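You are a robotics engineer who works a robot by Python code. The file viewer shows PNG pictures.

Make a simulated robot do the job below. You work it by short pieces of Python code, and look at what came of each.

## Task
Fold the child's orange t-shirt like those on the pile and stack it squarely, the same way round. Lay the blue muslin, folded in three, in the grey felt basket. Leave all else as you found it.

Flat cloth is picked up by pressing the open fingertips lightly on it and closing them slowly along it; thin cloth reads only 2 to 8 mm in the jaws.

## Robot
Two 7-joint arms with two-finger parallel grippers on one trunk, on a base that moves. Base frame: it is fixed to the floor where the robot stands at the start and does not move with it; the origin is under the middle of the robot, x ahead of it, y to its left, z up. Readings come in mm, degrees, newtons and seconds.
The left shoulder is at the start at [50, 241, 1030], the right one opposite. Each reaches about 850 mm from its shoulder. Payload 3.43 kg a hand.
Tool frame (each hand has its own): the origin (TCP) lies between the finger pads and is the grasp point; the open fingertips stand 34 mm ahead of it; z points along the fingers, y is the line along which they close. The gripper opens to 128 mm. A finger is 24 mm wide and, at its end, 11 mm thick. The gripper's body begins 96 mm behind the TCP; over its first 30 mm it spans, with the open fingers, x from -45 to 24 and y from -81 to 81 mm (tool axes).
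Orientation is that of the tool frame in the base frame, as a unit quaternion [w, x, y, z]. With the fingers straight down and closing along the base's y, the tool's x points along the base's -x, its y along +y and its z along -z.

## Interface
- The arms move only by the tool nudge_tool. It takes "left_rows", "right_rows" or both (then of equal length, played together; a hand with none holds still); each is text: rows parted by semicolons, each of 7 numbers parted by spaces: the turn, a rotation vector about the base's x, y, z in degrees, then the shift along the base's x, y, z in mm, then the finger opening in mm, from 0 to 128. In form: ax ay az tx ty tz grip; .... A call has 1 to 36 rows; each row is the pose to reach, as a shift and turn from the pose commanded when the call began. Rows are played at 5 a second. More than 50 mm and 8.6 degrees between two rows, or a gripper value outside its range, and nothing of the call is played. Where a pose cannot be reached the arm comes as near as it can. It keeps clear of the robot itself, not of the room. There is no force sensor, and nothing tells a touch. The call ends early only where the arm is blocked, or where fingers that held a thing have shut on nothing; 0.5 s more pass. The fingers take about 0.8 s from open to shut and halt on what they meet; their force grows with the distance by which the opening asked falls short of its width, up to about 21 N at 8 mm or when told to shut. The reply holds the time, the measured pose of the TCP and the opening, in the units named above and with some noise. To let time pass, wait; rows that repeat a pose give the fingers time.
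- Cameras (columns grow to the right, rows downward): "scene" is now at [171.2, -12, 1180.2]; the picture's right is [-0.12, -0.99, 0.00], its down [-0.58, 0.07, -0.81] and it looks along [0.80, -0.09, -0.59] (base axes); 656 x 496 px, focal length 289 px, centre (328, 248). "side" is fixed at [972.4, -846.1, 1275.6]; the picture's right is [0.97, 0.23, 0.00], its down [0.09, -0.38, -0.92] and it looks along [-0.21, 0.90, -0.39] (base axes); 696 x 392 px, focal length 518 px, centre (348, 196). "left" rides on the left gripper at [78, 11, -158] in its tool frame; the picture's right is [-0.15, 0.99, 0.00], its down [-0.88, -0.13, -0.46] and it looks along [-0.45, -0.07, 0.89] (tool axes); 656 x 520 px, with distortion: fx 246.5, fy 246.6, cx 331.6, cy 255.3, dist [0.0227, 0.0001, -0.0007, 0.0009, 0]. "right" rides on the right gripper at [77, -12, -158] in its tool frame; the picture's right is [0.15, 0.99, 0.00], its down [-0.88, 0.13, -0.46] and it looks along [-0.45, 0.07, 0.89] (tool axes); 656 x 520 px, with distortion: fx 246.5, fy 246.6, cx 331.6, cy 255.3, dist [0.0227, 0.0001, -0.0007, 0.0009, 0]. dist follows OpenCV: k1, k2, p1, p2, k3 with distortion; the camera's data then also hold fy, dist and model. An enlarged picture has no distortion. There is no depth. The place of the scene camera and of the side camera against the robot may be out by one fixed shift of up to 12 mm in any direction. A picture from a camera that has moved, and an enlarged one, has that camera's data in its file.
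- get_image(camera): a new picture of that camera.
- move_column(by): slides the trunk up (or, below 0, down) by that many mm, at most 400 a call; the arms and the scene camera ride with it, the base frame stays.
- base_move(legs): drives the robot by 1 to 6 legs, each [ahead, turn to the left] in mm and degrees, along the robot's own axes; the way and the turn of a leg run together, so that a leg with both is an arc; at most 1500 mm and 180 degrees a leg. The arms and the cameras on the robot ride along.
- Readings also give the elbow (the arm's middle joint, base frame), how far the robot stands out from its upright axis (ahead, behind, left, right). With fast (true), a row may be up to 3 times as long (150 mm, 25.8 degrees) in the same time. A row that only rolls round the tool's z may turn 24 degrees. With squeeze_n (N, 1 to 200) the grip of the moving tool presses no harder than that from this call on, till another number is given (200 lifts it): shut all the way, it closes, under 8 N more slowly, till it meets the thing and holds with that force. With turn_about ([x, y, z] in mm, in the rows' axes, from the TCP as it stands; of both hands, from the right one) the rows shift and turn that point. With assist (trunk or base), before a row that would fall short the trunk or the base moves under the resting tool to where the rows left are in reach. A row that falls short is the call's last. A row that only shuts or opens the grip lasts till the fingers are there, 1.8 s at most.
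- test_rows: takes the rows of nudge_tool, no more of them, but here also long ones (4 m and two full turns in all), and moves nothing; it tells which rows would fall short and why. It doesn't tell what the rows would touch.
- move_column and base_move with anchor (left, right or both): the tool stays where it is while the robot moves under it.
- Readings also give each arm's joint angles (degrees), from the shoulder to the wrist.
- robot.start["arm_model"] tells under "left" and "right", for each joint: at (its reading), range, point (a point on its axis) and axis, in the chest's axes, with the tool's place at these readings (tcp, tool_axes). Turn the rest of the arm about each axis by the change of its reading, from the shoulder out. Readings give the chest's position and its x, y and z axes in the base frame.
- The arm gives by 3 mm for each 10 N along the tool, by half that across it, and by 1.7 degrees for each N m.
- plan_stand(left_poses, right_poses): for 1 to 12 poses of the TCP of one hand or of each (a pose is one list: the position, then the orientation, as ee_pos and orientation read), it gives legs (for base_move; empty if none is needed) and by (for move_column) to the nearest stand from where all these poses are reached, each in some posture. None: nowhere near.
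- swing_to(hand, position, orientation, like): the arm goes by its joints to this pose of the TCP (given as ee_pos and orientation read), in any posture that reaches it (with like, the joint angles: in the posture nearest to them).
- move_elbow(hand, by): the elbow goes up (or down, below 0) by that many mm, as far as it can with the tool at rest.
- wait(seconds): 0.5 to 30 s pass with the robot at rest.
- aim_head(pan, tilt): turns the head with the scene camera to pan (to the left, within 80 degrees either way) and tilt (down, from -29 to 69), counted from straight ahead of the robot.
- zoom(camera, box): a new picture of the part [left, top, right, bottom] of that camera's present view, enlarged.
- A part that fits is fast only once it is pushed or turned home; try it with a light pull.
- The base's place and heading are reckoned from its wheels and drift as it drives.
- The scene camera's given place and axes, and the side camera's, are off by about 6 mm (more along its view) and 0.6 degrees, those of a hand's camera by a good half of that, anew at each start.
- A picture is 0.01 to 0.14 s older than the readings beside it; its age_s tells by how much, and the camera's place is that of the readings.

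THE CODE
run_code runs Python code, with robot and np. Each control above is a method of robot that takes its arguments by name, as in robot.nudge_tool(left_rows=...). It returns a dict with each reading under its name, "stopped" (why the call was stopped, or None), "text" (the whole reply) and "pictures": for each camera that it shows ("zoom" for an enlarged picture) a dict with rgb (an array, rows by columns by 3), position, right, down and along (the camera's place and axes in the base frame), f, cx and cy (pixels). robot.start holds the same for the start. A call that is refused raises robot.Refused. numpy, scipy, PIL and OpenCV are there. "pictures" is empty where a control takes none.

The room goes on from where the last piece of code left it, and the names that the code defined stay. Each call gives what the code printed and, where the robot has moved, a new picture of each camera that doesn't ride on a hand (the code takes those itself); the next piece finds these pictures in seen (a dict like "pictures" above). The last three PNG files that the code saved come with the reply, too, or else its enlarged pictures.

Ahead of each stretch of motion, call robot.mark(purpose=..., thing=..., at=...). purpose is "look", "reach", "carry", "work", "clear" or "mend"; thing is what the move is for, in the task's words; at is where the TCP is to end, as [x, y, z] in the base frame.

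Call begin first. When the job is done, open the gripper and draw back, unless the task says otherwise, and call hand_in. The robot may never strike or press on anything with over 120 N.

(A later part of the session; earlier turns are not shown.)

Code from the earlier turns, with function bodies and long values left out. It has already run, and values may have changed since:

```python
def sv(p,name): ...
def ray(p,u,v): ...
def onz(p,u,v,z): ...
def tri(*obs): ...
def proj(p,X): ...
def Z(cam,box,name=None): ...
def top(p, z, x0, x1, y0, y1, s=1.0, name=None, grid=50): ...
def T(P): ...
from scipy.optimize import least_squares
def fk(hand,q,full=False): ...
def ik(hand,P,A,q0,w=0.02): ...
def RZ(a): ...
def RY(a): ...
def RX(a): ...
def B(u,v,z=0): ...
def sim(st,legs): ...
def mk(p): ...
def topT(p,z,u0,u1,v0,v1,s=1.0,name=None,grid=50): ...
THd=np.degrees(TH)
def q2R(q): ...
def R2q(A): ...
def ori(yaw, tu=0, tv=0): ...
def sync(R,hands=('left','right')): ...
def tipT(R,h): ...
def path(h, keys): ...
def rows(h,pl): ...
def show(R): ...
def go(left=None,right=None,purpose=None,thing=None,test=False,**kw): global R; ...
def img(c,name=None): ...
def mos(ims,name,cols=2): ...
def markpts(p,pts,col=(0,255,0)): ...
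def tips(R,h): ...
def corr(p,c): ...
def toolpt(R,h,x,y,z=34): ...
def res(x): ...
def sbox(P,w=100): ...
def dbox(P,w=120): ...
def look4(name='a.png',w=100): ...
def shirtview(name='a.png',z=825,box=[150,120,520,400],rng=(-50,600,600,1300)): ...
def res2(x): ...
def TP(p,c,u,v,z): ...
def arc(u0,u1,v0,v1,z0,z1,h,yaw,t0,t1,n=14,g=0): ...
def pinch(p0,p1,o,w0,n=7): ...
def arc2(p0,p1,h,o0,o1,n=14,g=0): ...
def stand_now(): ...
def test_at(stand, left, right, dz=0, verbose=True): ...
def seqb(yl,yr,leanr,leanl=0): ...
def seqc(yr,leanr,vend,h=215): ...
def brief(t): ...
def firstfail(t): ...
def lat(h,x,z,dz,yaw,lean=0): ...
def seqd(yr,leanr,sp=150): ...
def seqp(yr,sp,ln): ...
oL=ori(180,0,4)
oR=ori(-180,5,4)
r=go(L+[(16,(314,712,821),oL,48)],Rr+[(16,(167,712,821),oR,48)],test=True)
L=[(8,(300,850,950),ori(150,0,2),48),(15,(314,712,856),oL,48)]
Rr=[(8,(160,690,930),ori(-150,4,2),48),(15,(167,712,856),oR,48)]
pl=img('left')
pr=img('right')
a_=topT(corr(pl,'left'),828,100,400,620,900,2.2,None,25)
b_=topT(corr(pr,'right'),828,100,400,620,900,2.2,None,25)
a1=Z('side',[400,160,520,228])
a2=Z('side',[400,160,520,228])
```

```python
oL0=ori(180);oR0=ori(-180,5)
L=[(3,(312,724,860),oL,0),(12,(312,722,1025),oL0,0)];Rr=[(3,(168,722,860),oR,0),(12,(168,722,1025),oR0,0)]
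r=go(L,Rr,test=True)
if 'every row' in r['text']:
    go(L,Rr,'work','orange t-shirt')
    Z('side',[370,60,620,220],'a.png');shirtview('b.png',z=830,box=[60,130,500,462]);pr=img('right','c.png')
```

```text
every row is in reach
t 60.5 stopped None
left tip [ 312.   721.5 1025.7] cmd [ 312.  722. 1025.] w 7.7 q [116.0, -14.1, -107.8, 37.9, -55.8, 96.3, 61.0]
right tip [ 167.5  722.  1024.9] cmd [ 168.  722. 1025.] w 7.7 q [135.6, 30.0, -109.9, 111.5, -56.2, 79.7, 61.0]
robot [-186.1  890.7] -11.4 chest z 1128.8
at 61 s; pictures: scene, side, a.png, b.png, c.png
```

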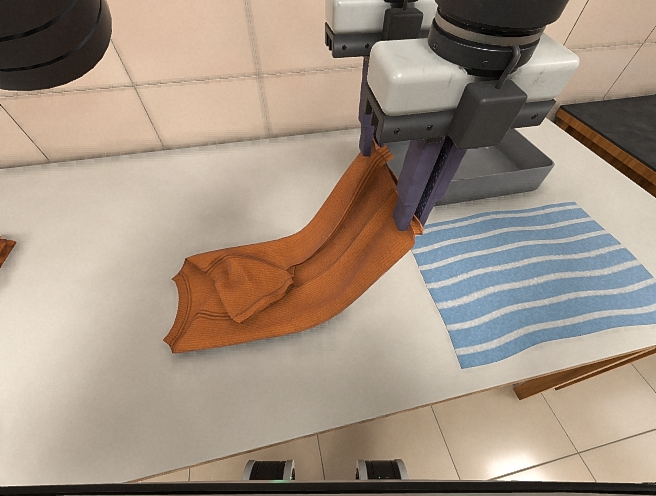

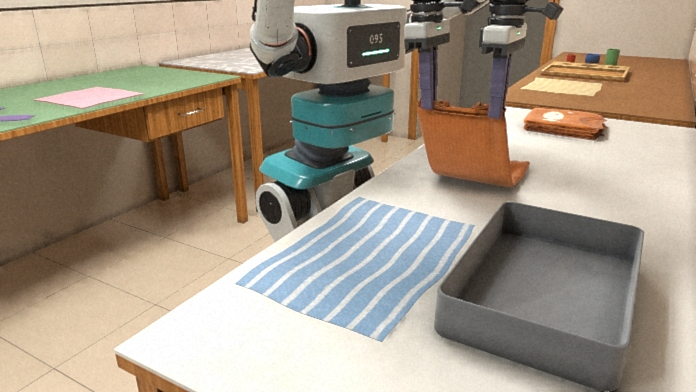

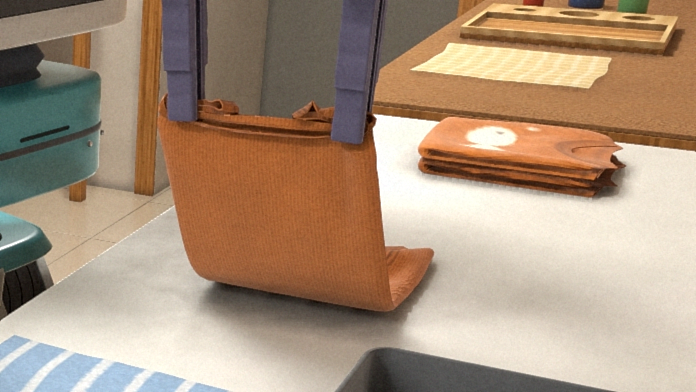

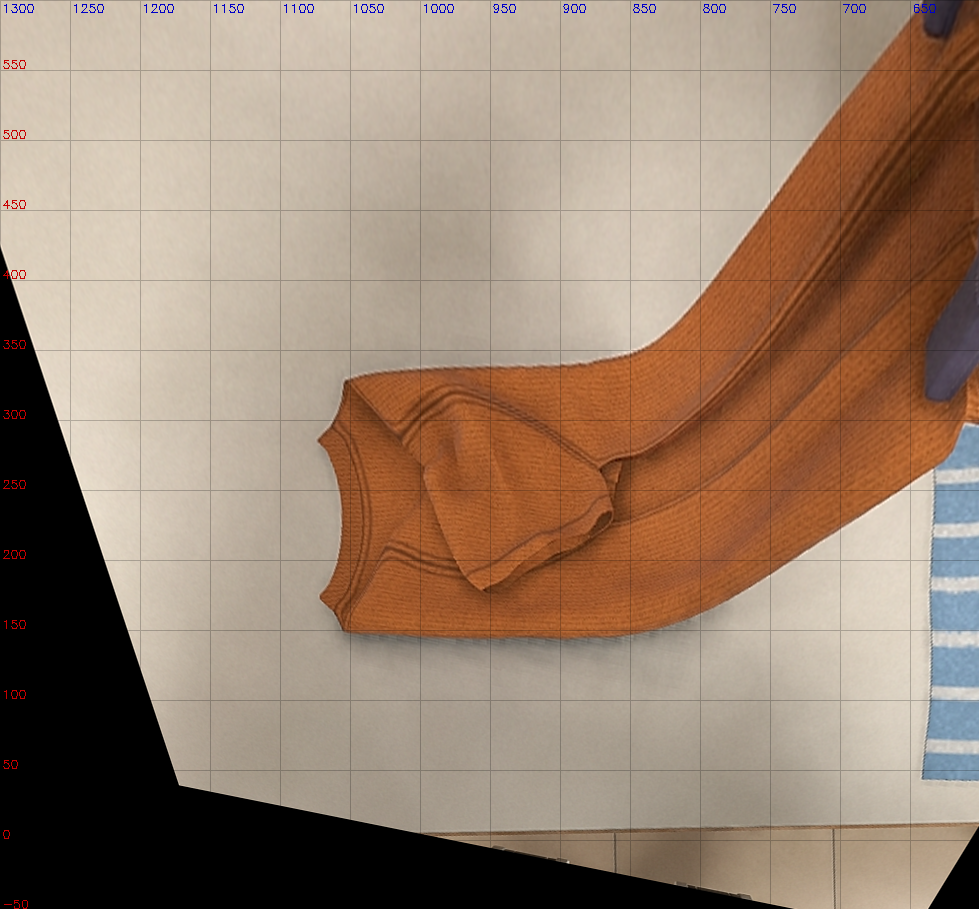

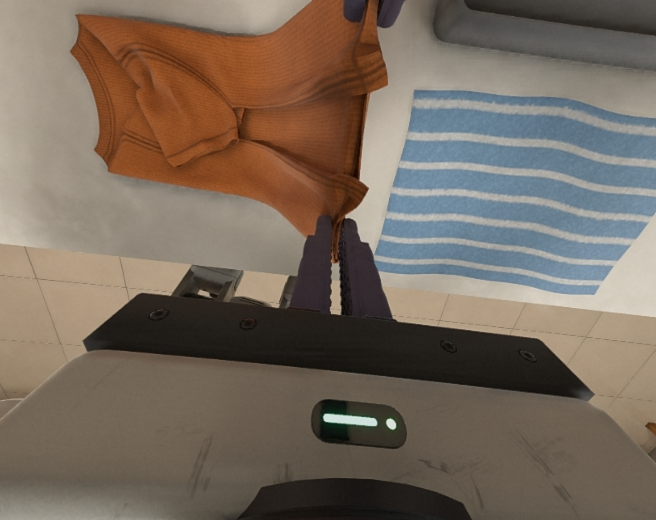

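```python
robot.mark(purpose='work',thing='orange t-shirt',at=B(312,722,1119).round(1).tolist())
R=robot.move_column(by=60);sync(R);show(R)
shirtview('b.png',z=830,box=[60,130,500,462]);Z('side',[370,60,620,220],'a.png');
```

```text
t 62.3 stopped None
left tip [ 311.7  721.6 1084.5] cmd [ 311.7  721.6 1084.5] w 7.7 q [116.6, -13.7, -109.1, 39.1, -54.4, 95.3, 61.2]
right tip [ 167.7  721.7 1084.4] cmd [ 167.7  721.7 1084.4] w 7.7 q [135.7, 30.0, -110.2, 111.6, -56.1, 79.5, 60.9]
robot [-186.1  890.7] -11.4 chest z 1189.0
at 63 s; pictures: scene, side, b.png, a.png
```

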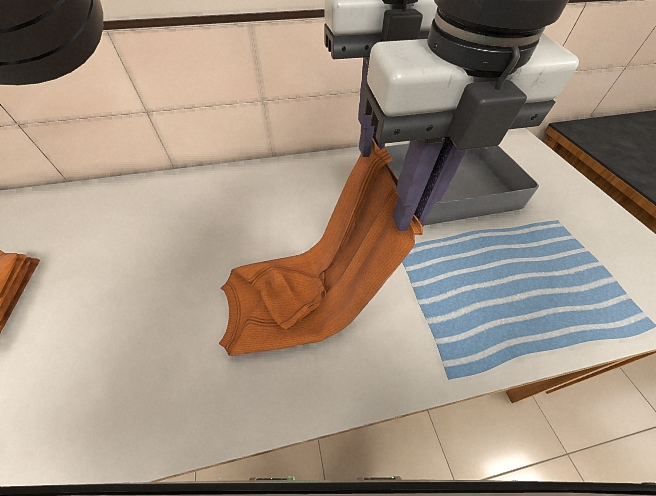

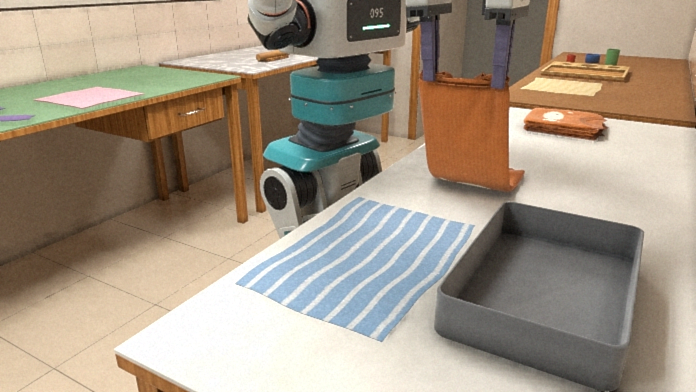

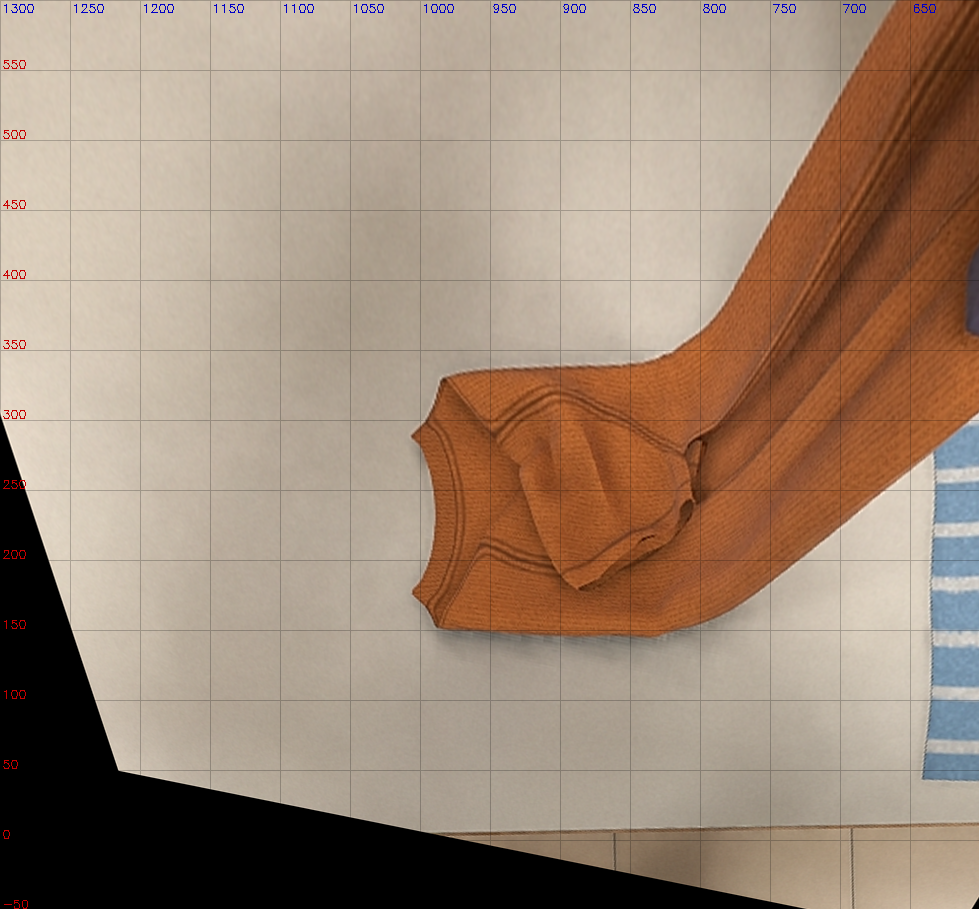

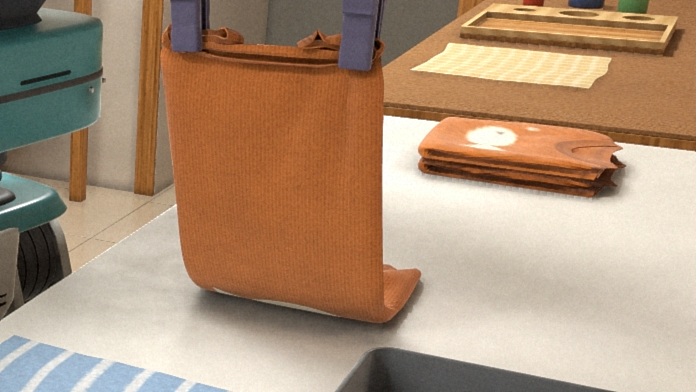

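```python
pts=[(3,730,1045,0),(6,765,1016,0),(9,835,995,-4),(12,893,948,-6),(15,926,892,-5),(17,936,858,-3)]
L=[(n,(311,v,z),ori(180,0,t),0) for n,v,z,t in pts];Rr=[(n,(167,v+1,z),ori(-180,5,t),0) for n,v,z,t in pts]
r=go(L,Rr,test=True)
if 'every row' in r['text']:
    go(L,Rr,'work','orange t-shirt')
    Z('side',[400,120,580,222],'a.png')
    pl=img('left');pr=img('right')
    a_=topT(corr(pl,'left'),835,100,400,720,1040,2,None,25);b_=topT(corr(pr,'right'),835,100,400,720,1040,2,None,25);mos([a_,b_],'b.png');look4('c.png',140)
```

```text
every row is in reach
t 66.4 stopped None
left tip [310.5 936.  858.4] cmd [311. 936. 858.] w 7.7 q [107.0, 29.0, -125.0, 95.7, -74.8, 59.9, 69.4]
right tip [167.4 936.4 858.6] cmd [167. 937. 858.] w 7.7 q [108.5, -16.1, -116.4, 92.0, -76.6, 62.2, 90.4]
robot [-186.1  890.7] -11.4 chest z 1190.0
at 66 s; pictures: scene, side, a.png, b.png, c.png
```

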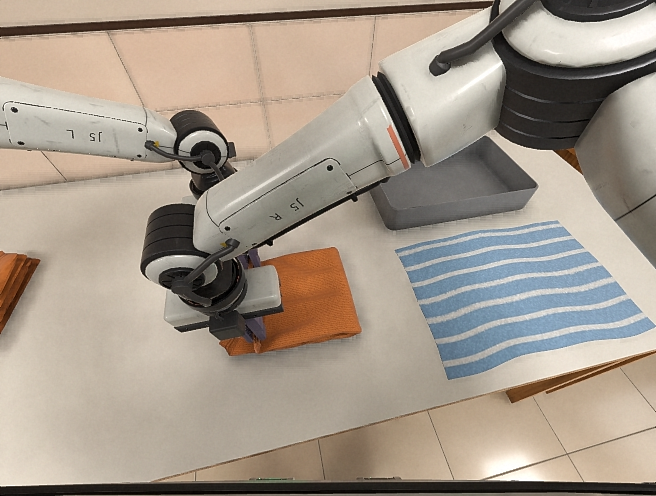

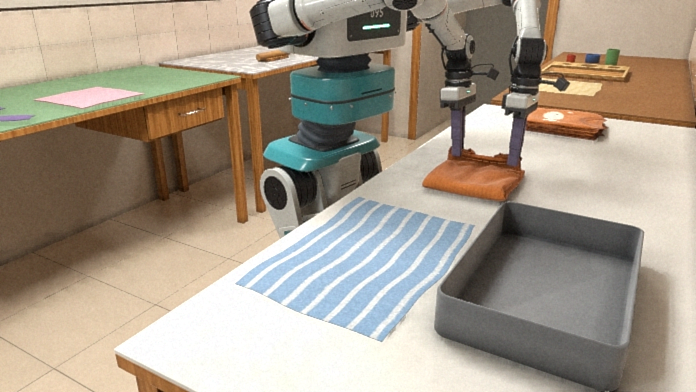

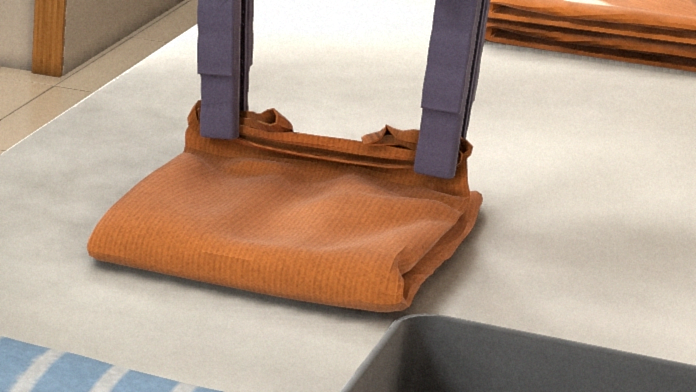

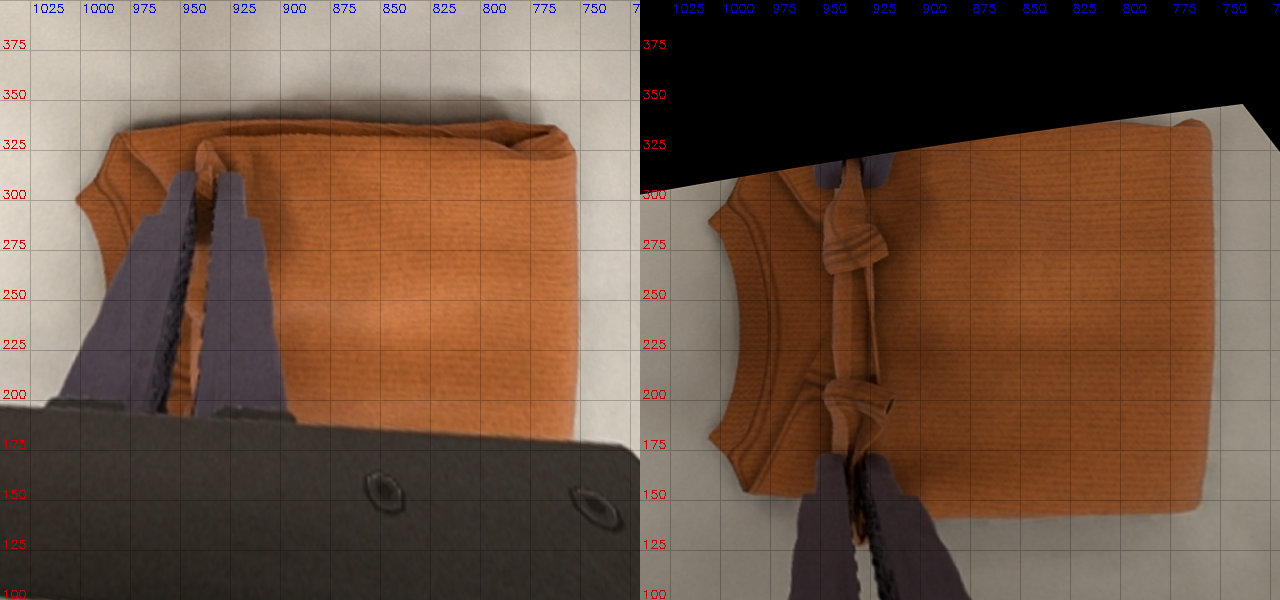

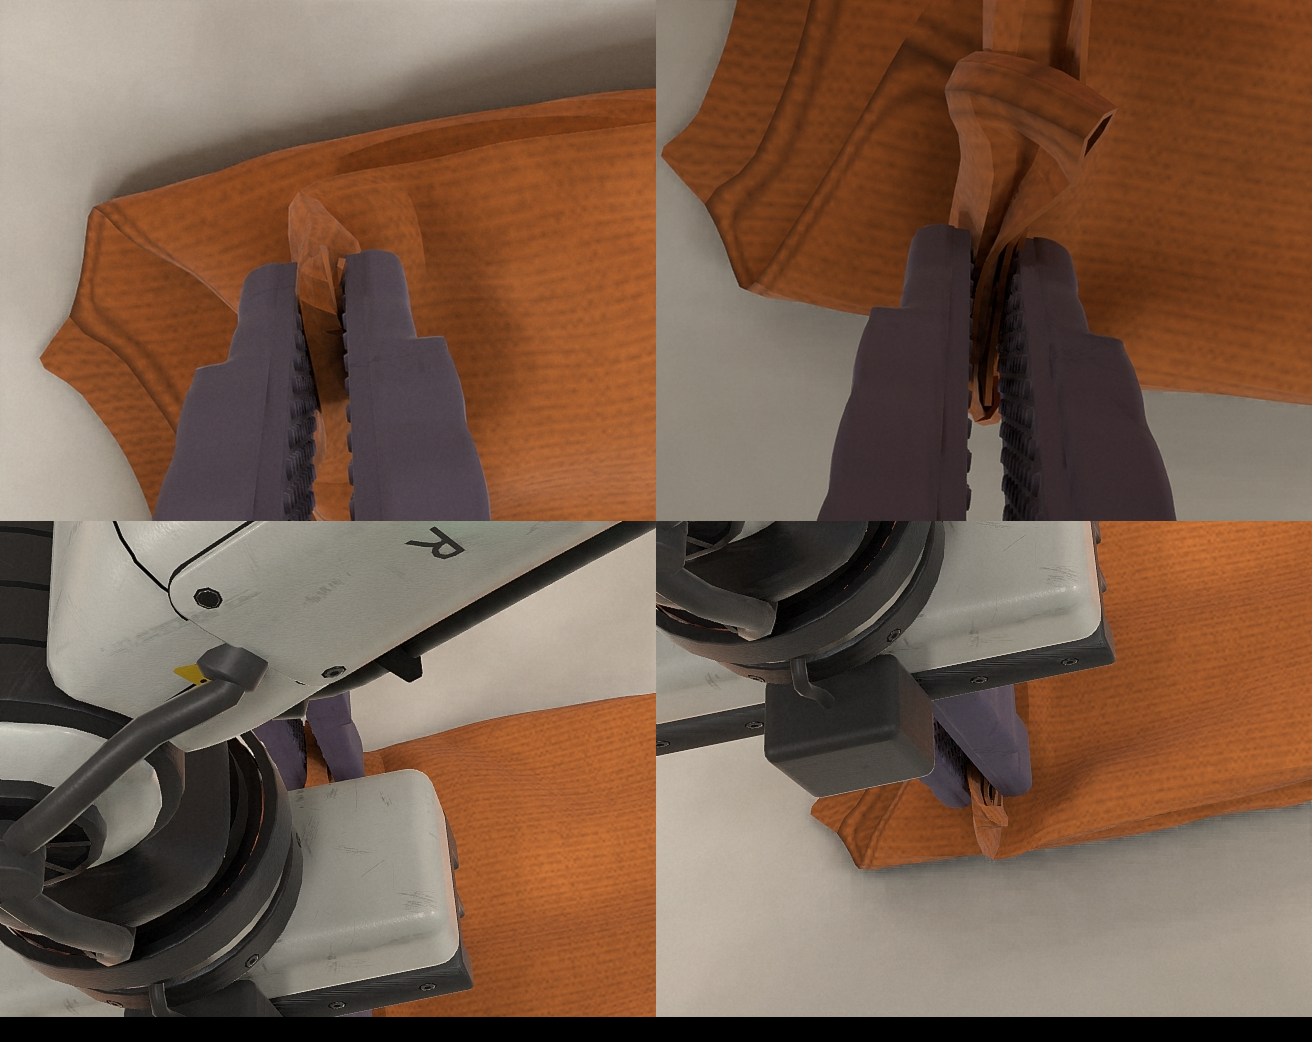

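```python
L1=[(3,(313,941,850),ori(180,0,-3),0)];R1=[(3,(170,943,850),ori(-180,5,-3),0)]
pts=[(4,960,852,0,46),(9,1000,855,9,46),(13,985,915,7,56)]
L=[(n,(313,v,z),ori(180,0,t),g) for n,v,z,t,g in pts];Rr=[(n,(170,v+2,z),ori(-180,5,t),g) for n,v,z,t,g in pts]
r=go(L1+[(k[0]+3,)+k[1:] for k in L],R1+[(k[0]+3,)+k[1:] for k in Rr],test=True)
if 'every row' in r['text']:
    go(L1,R1,'work','orange t-shirt');go(L,Rr,'clear','orange t-shirt')
    Z('side',[400,120,580,222],'a.png')
    pl=img('left');pr=img('right')
    a_=topT(corr(pl,'left'),840,100,400,720,1040,2,None,25);b_=topT(corr(pr,'right'),840,100,400,720,1040,2,None,25);mos([a_,b_],'b.png');Z('scene',[190,220,400,380],'c.png')
```

```text
every row is in reach
t 67.3 stopped None
left tip [312.8 940.7 850.3] cmd [313. 941. 850.] w 7.7 q [106.3, 29.5, -125.4, 95.5, -75.4, 59.3, 68.8]
right tip [170.  942.7 850.6] cmd [170. 943. 850.] w 7.7 q [104.8, -16.2, -114.7, 89.9, -79.7, 65.0, 90.5]
robot [-186.1  890.7] -11.4 chest z 1188.2
t 70.7 stopped None
left tip [313.3 985.1 915.4] cmd [313. 985. 915.] w 56.0 q [112.7, 30.9, -122.1, 96.8, -74.6, 75.2, 69.2]
right tip [169.8 986.7 915.8] cmd [170. 987. 915.] w 56.6 q [107.9, -12.1, -105.8, 91.7, -77.2, 63.6, 88.9]
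robot [-186.1  890.7] -11.4 chest z 1189.2
at 71 s; pictures: scene, side, a.png, b.png, c.png
```

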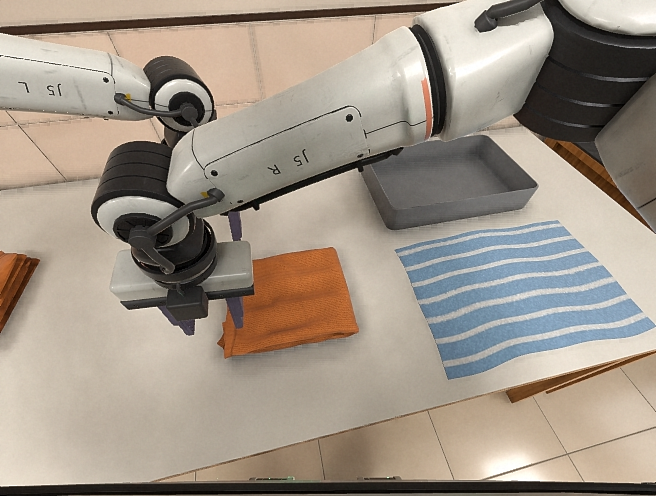

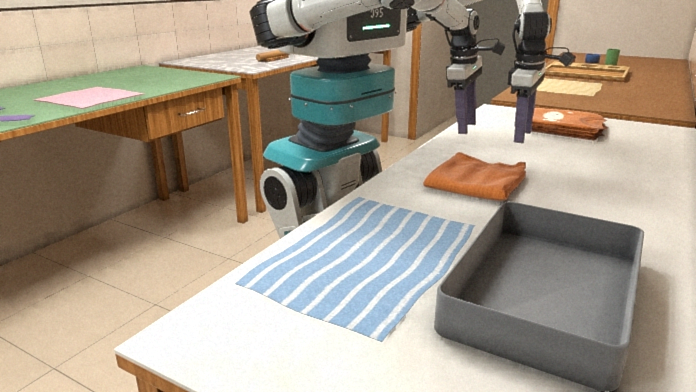

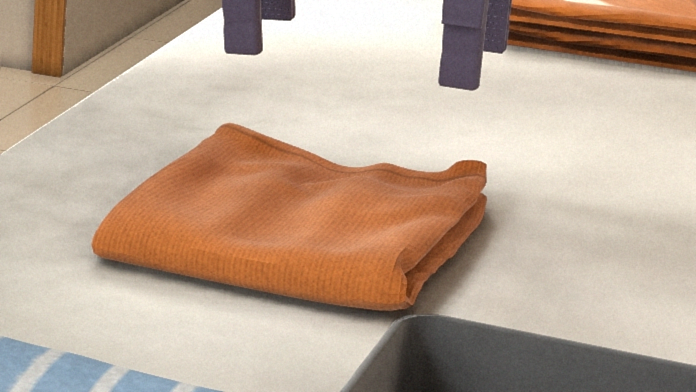

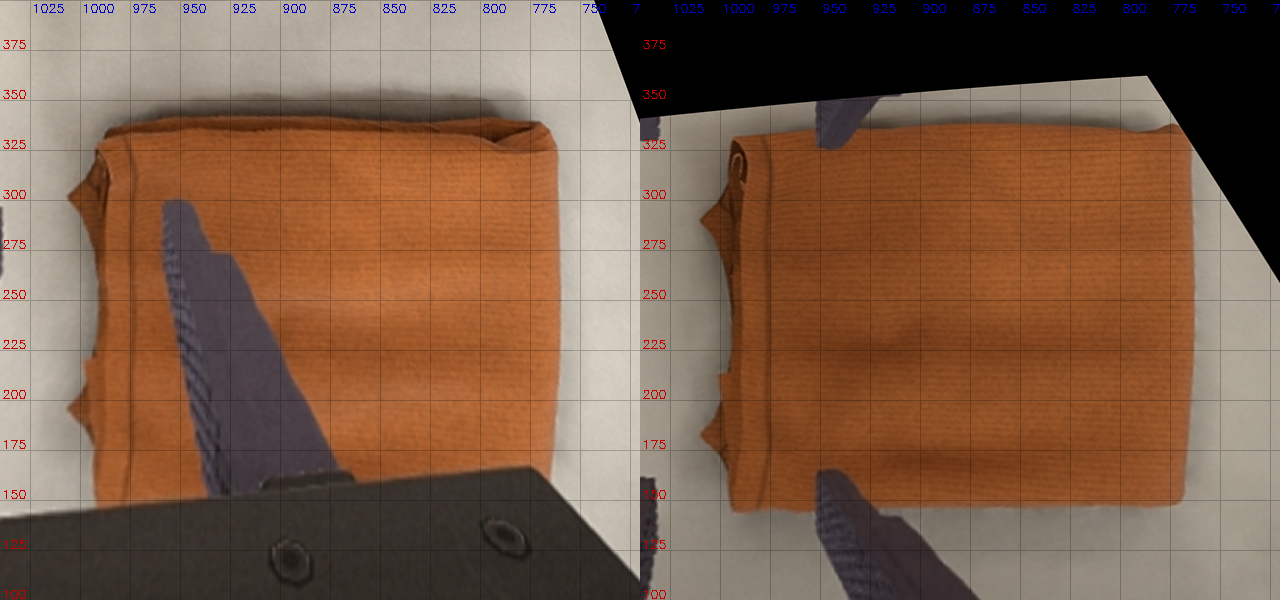

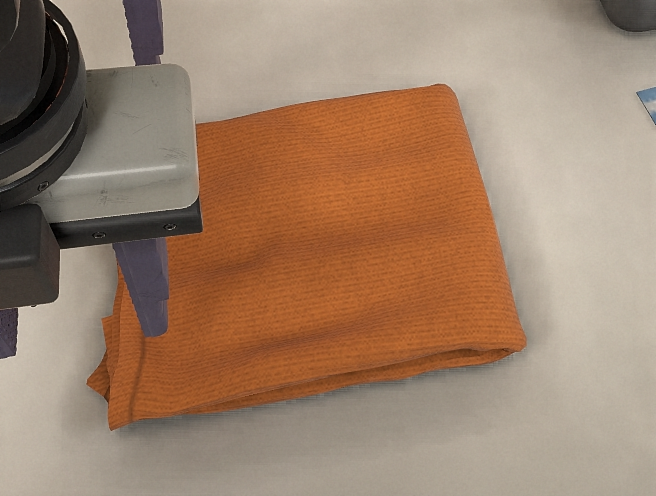

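```python
oL=ori(180,0,7);oR=ori(-180,6,7)
L=[(6,(312,800,900),oL,44),(9,(312,776,862),oL,44),(13,(312,777,826),oL,44)]
Rr=[(6,(176,804,900),oR,44),(9,(176,780,862),oR,44),(13,(176,781,826),oR,44)]
r=go(L,Rr,test=True)
if 'every row' in r['text']:
    go(L,Rr,'reach','orange t-shirt')
    Z('side',[410,140,550,219],'b.png');look4('a.png',120)
```

```text
every row is in reach
t 73.7 stopped None
left tip [311.8 776.8 827.4] cmd [312. 777. 826.] w 44.2 q [94.1, -7.1, -119.1, 56.8, -71.8, 74.4, 71.1]
right tip [175.7 781.  827.5] cmd [176. 781. 826.] w 43.8 q [103.0, 20.2, -122.5, 114.9, -95.8, 52.0, 82.8]
robot [-186.1  890.7] -11.4 chest z 1189.1
at 74 s; pictures: scene, side, b.png, a.png
```

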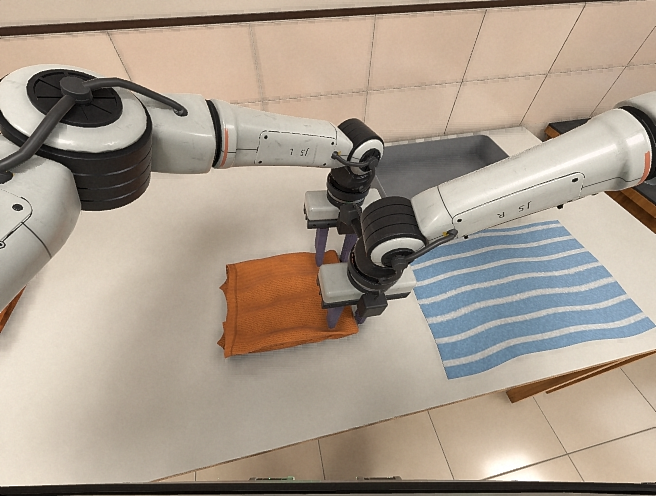

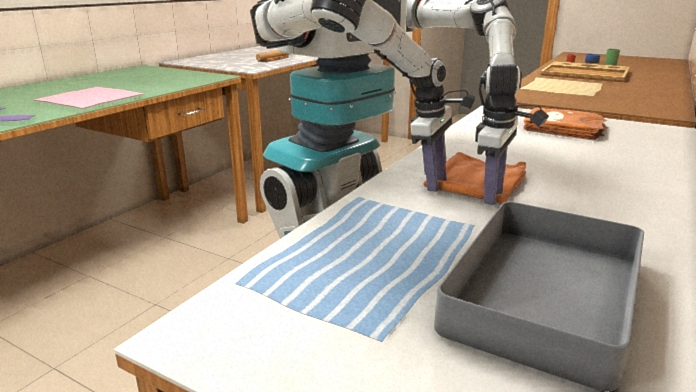

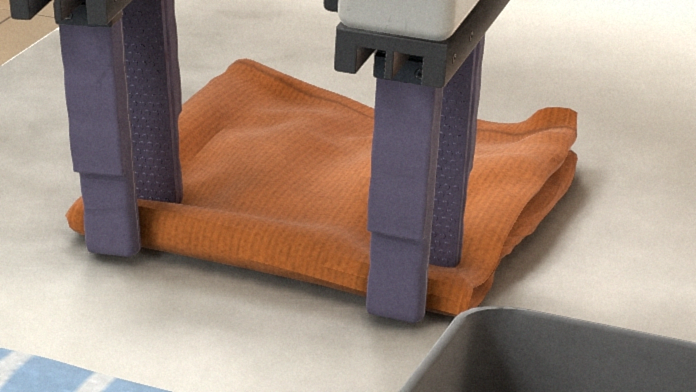

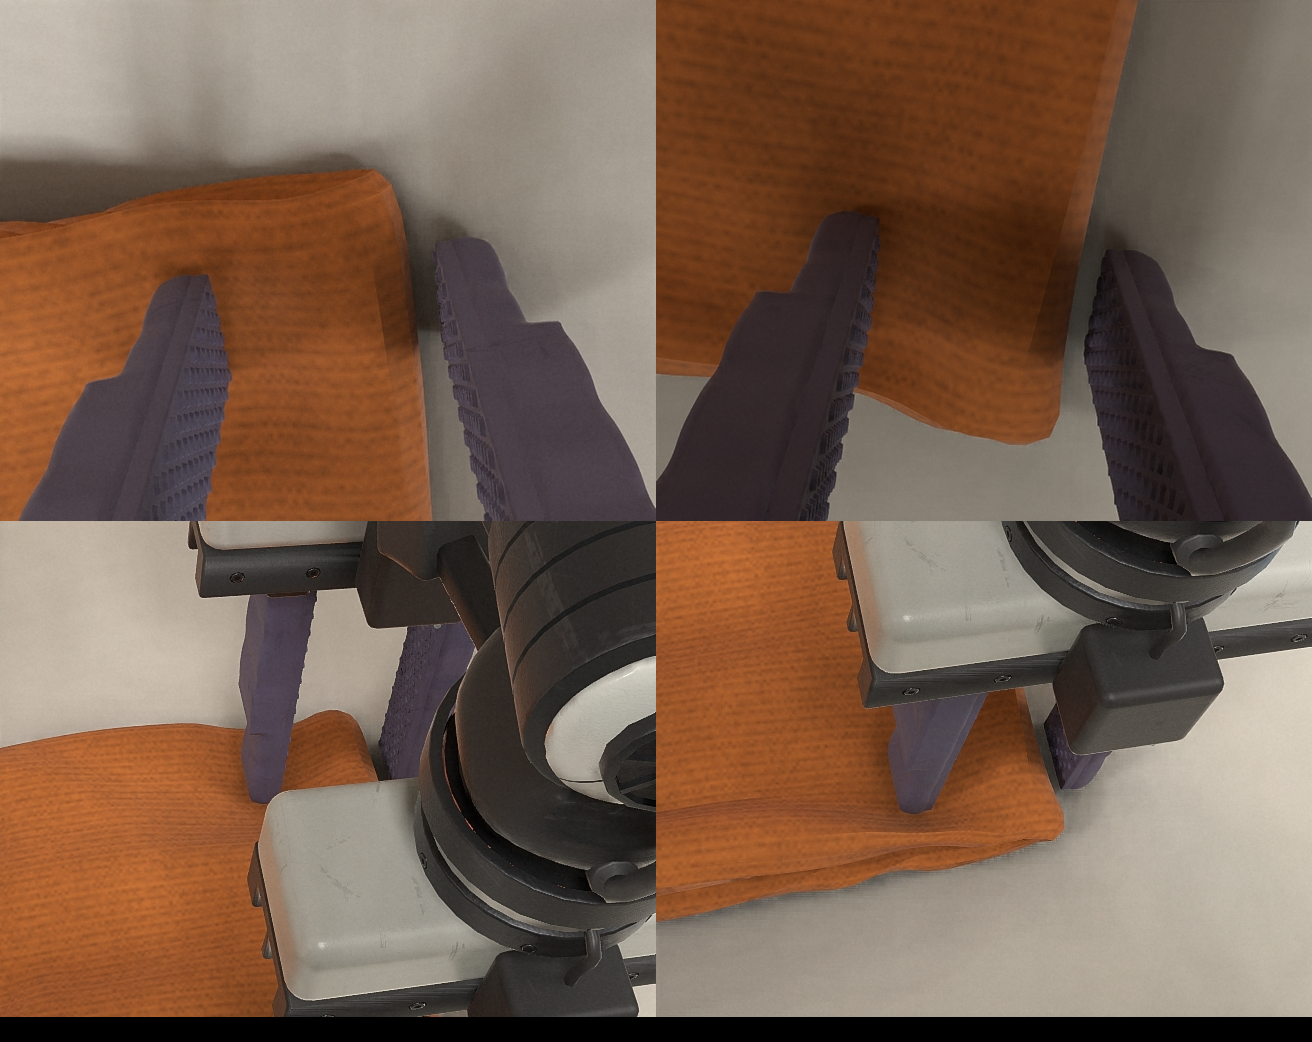

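```python
L=[(i,(312,777+2.7*min(i,5.5),826+0.3*min(i,5)),oL,max(0,44-5.5*i)) for i in range(1,9)]
Rr=[(i,(176,781+2.7*min(i,5.5),826+0.3*min(i,5)),oR,max(0,44-5.5*i)) for i in range(1,9)]
go(L,Rr,'reach','orange t-shirt')
Z('side',[410,140,550,219],'b.png');look4('a.png',120)
```

```text
t 76.0 stopped None
left tip [311.3 790.5 830.8] cmd [312.  791.8 827.5] w 9.6 q [95.3, -4.2, -119.2, 61.1, -72.1, 73.7, 72.2]
right tip [176.3 796.4 830.3] cmd [176.  795.8 827.5] w 8.0 q [102.8, 18.0, -121.4, 114.6, -96.7, 52.4, 85.7]
robot [-186.1  890.7] -11.4 chest z 1188.9
at 76 s; pictures: scene, side, b.png, a.png
```

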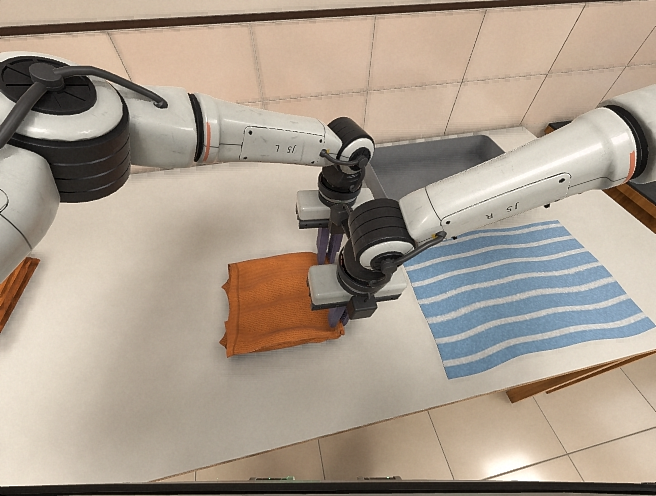

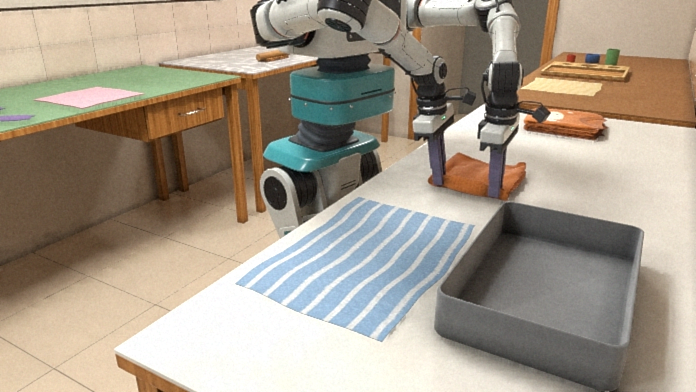

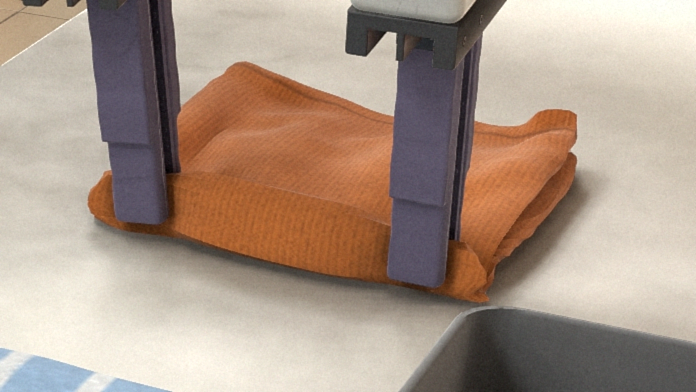

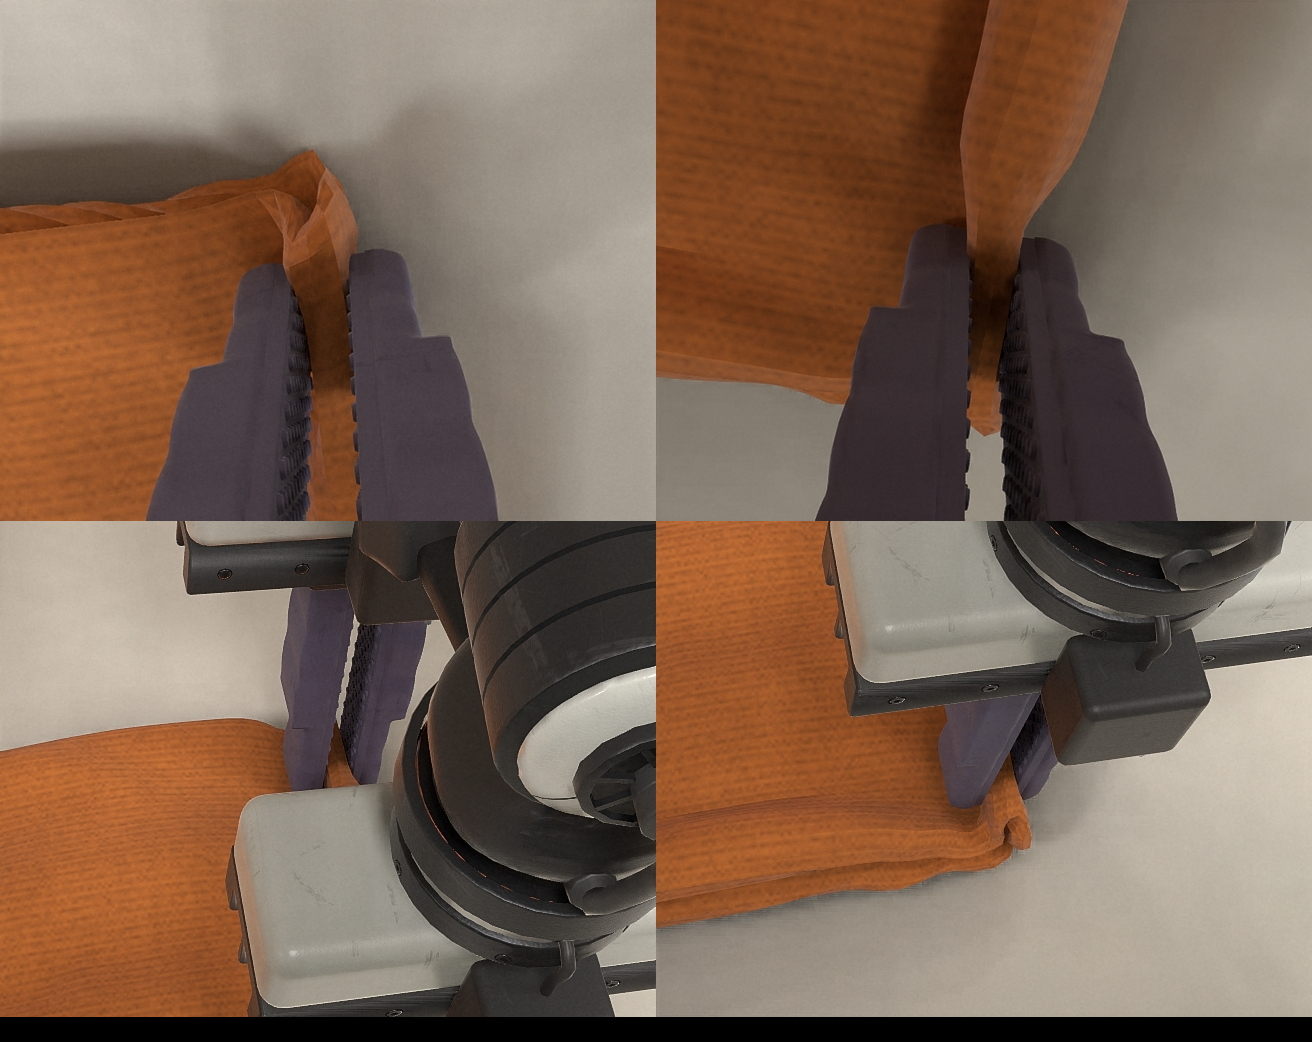

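```python
oL0=ori(180);oR0=ori(-180,6)
L=[(3,(312,797,865),oL,0),(9,(312,850,1000),ori(180,0,2),0),(14,(312,880,1105),oL0,0)]
Rr=[(3,(176,802,865),oR,0),(9,(176,855,1000),ori(-180,6,2),0),(14,(176,885,1105),oR0,0)]
r=go(L,Rr,test=True)
if 'every row' in r['text']:
    go(L,Rr,'carry','orange t-shirt')
    Z('side',[370,40,620,200],'b.png');img('right','a.png')
```

```text
every row is in reach
t 79.4 stopped None
left tip [ 311.6  879.9 1105.8] cmd [ 312.  880. 1105.] w 7.4 q [123.1, 18.6, -105.9, 77.0, -58.7, 93.3, 66.1]
right tip [ 175.6  884.6 1105.9] cmd [ 176.  885. 1105.] w 7.7 q [126.7, 3.5, -93.2, 92.8, -59.2, 86.3, 76.6]
robot [-186.1  890.7] -11.4 chest z 1189.4
at 80 s; pictures: scene, side, b.png, a.png
```

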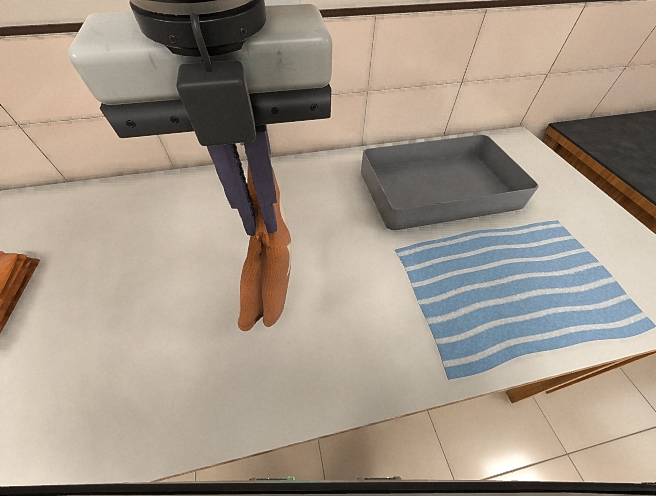

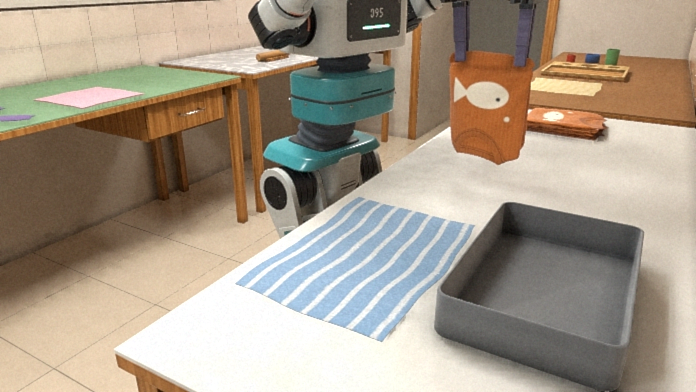

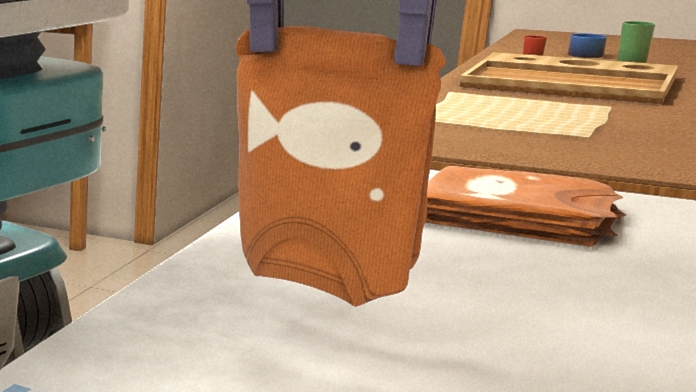

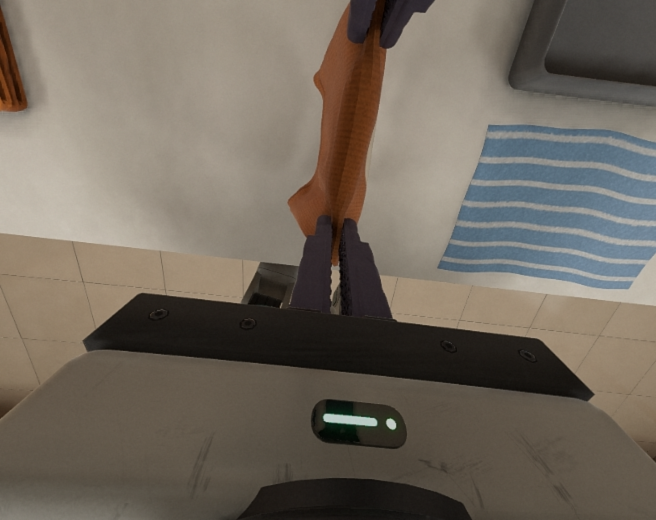

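```python
def pair(n,c,ang,tilt=0,g=0,sp=136.1,skew=0):
    # both hands on a bar through c; ang: direction from right to left hand (0 = +u); tilt: fingers lean to the side where the print faces
    d=np.array([np.cos(np.radians(ang+skew)),np.sin(np.radians(ang+skew)),0])*sp/2;c=np.array(c,float)
    M=RZ(THd)@RZ(ang)@RX(-tilt)@RZ(-THd)
    return (n,tuple(c+d),M@ori(180),g),(n,tuple(c-d),M@ori(-180,6),g)
def gop(K,purpose=None,thing=None,test=False,**kw):
    return go([k[0] for k in K],[k[1] for k in K],purpose,thing,test,**kw)
K=[pair(i,(244-22*f,882-205*f,1105+18*f),70*f,skew=-2.1) for i,f in [(3,0.16),(7,0.5),(11,0.84),(14,1)]]
r=gop(K,test=True)
st=R['robot x, y, heading'];goal=B(-205,1360);hg=THd+8
def mk(p): return [[-55,50],[30,p[0]],[p[1],0],[60,hg-st[2]-50-p[0]]]
q=least_squares(lambda p:sim(st,mk(p))[:2]-goal[:2],[45,400]);legs=[[round(float(a),1) for a in l] for l in mk(q.x)]
print(legs)
for i in range(1,5):
    s_=sim(st,legs[:i]);print(T([s_[0],s_[1],0]),s_[2]-THd)
```

```text
every row is in reach
[[-55.0, 50.0], [30.0, 53.4], [413.8, 0.0], [60.0, -84.0]]
[-237.9  878.2    0. ] 38.6
[-225.8  904.5    0. ] 92.0
[-240.2 1318.     0. ] 92.0
[-205. 1360.    0.] 8.000000000000002
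at 80 s; pictures: scene, side
```

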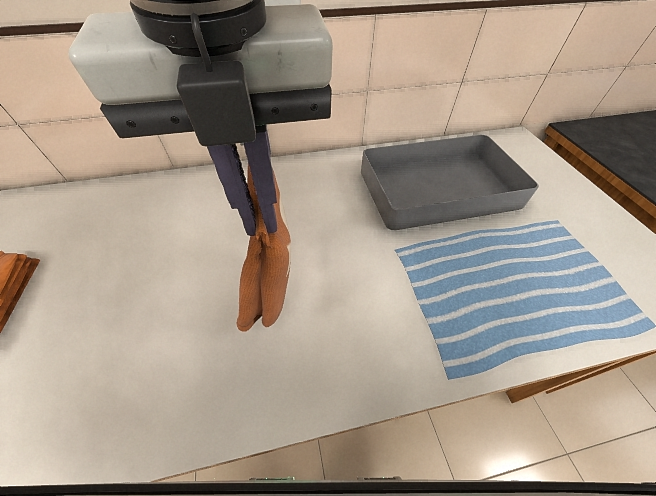

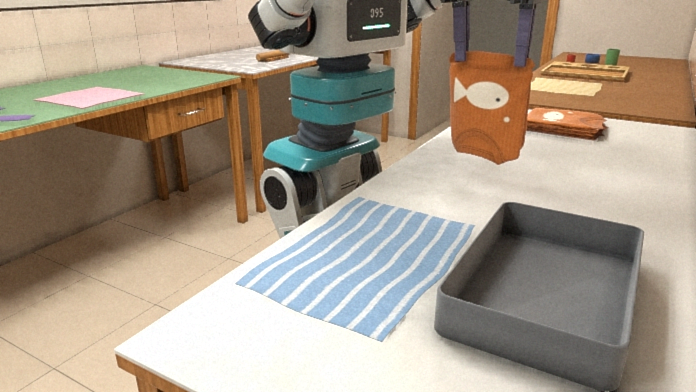

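```python
def ease(s): return 0.5*s+0.5*(3*s*s-2*s**3)
K=[pair(i,(244-22*f,882-205*f,1105+22*f),70*f,skew=-2.1) for i,f in [(i,ease(i/14)) for i in range(1,15)]]
gop(K,'carry','orange t-shirt')
robot.mark(purpose='carry',thing='orange t-shirt',at=B(240,1360,1160).round(1).tolist())
R=robot.base_move(legs=legs);sync(R);show(R)
R=robot.aim_head(pan=8,tilt=48)
```

```text
t 83.5 stopped None
left tip [ 247.4  739.7 1127.6] cmd [ 247.6  740.1 1127. ] w 7.0 q [130.1, -6.7, -111.9, 60.2, -43.1, 90.7, 140.6]
right tip [ 195.7  614.1 1127.1] cmd [ 196.4  613.9 1127. ] w 7.4 q [115.2, 45.9, -85.1, 98.5, -65.5, 104.0, -23.4]
robot [-186.1  890.7] -11.4 chest z 1188.5
t 94.3 stopped None
left tip [ 252.6 1384.8 1127.8] cmd [ 252.6 1384.8 1127.8] w 7.0 q [130.0, -6.7, -111.8, 60.1, -43.2, 90.8, 140.2]
right tip [ 251.  1248.7 1127.4] cmd [ 251.  1248.7 1127.4] w 7.4 q [115.2, 46.0, -84.9, 98.6, -65.6, 104.0, -23.0]
robot [-206.3 1364.1] 10.3 chest z 1188.5
at 95 s; pictures: scene, side
```

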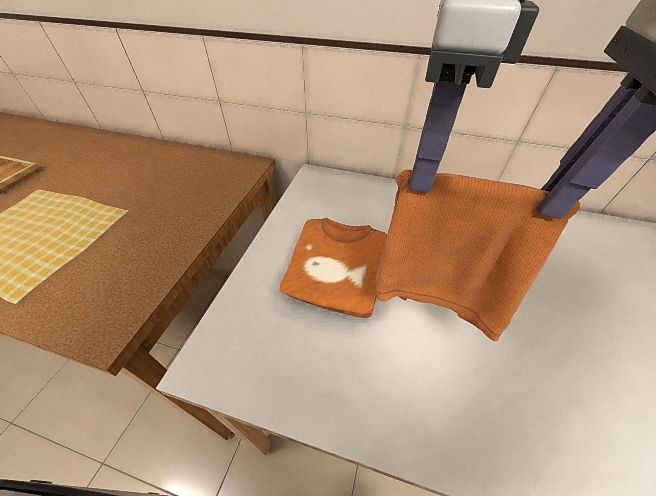

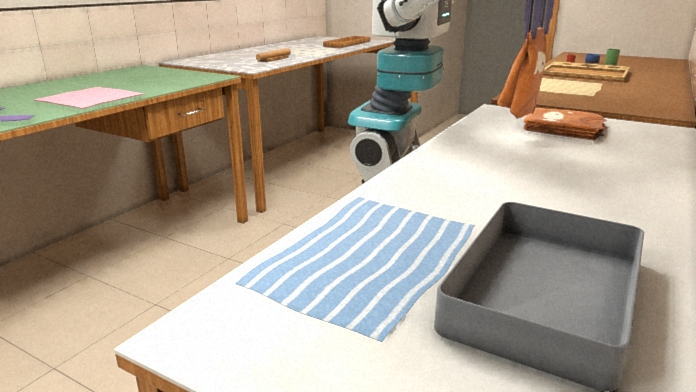

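```python
hp=Z('scene',[255,200,425,328]);hs=Z('scene',[360,160,600,342])
sp_=Z('side',[480,60,630,145]);pl=img('left')
mos([hp['rgb'],hs['rgb'],sp_['rgb'],pl['rgb']],'a.png')
sn=img('scene')
topT(corr(sn,'scene'),820,-50,750,1100,1800,1.2,'b.png');
```

```text
at 95 s; pictures: a.png, b.png
```

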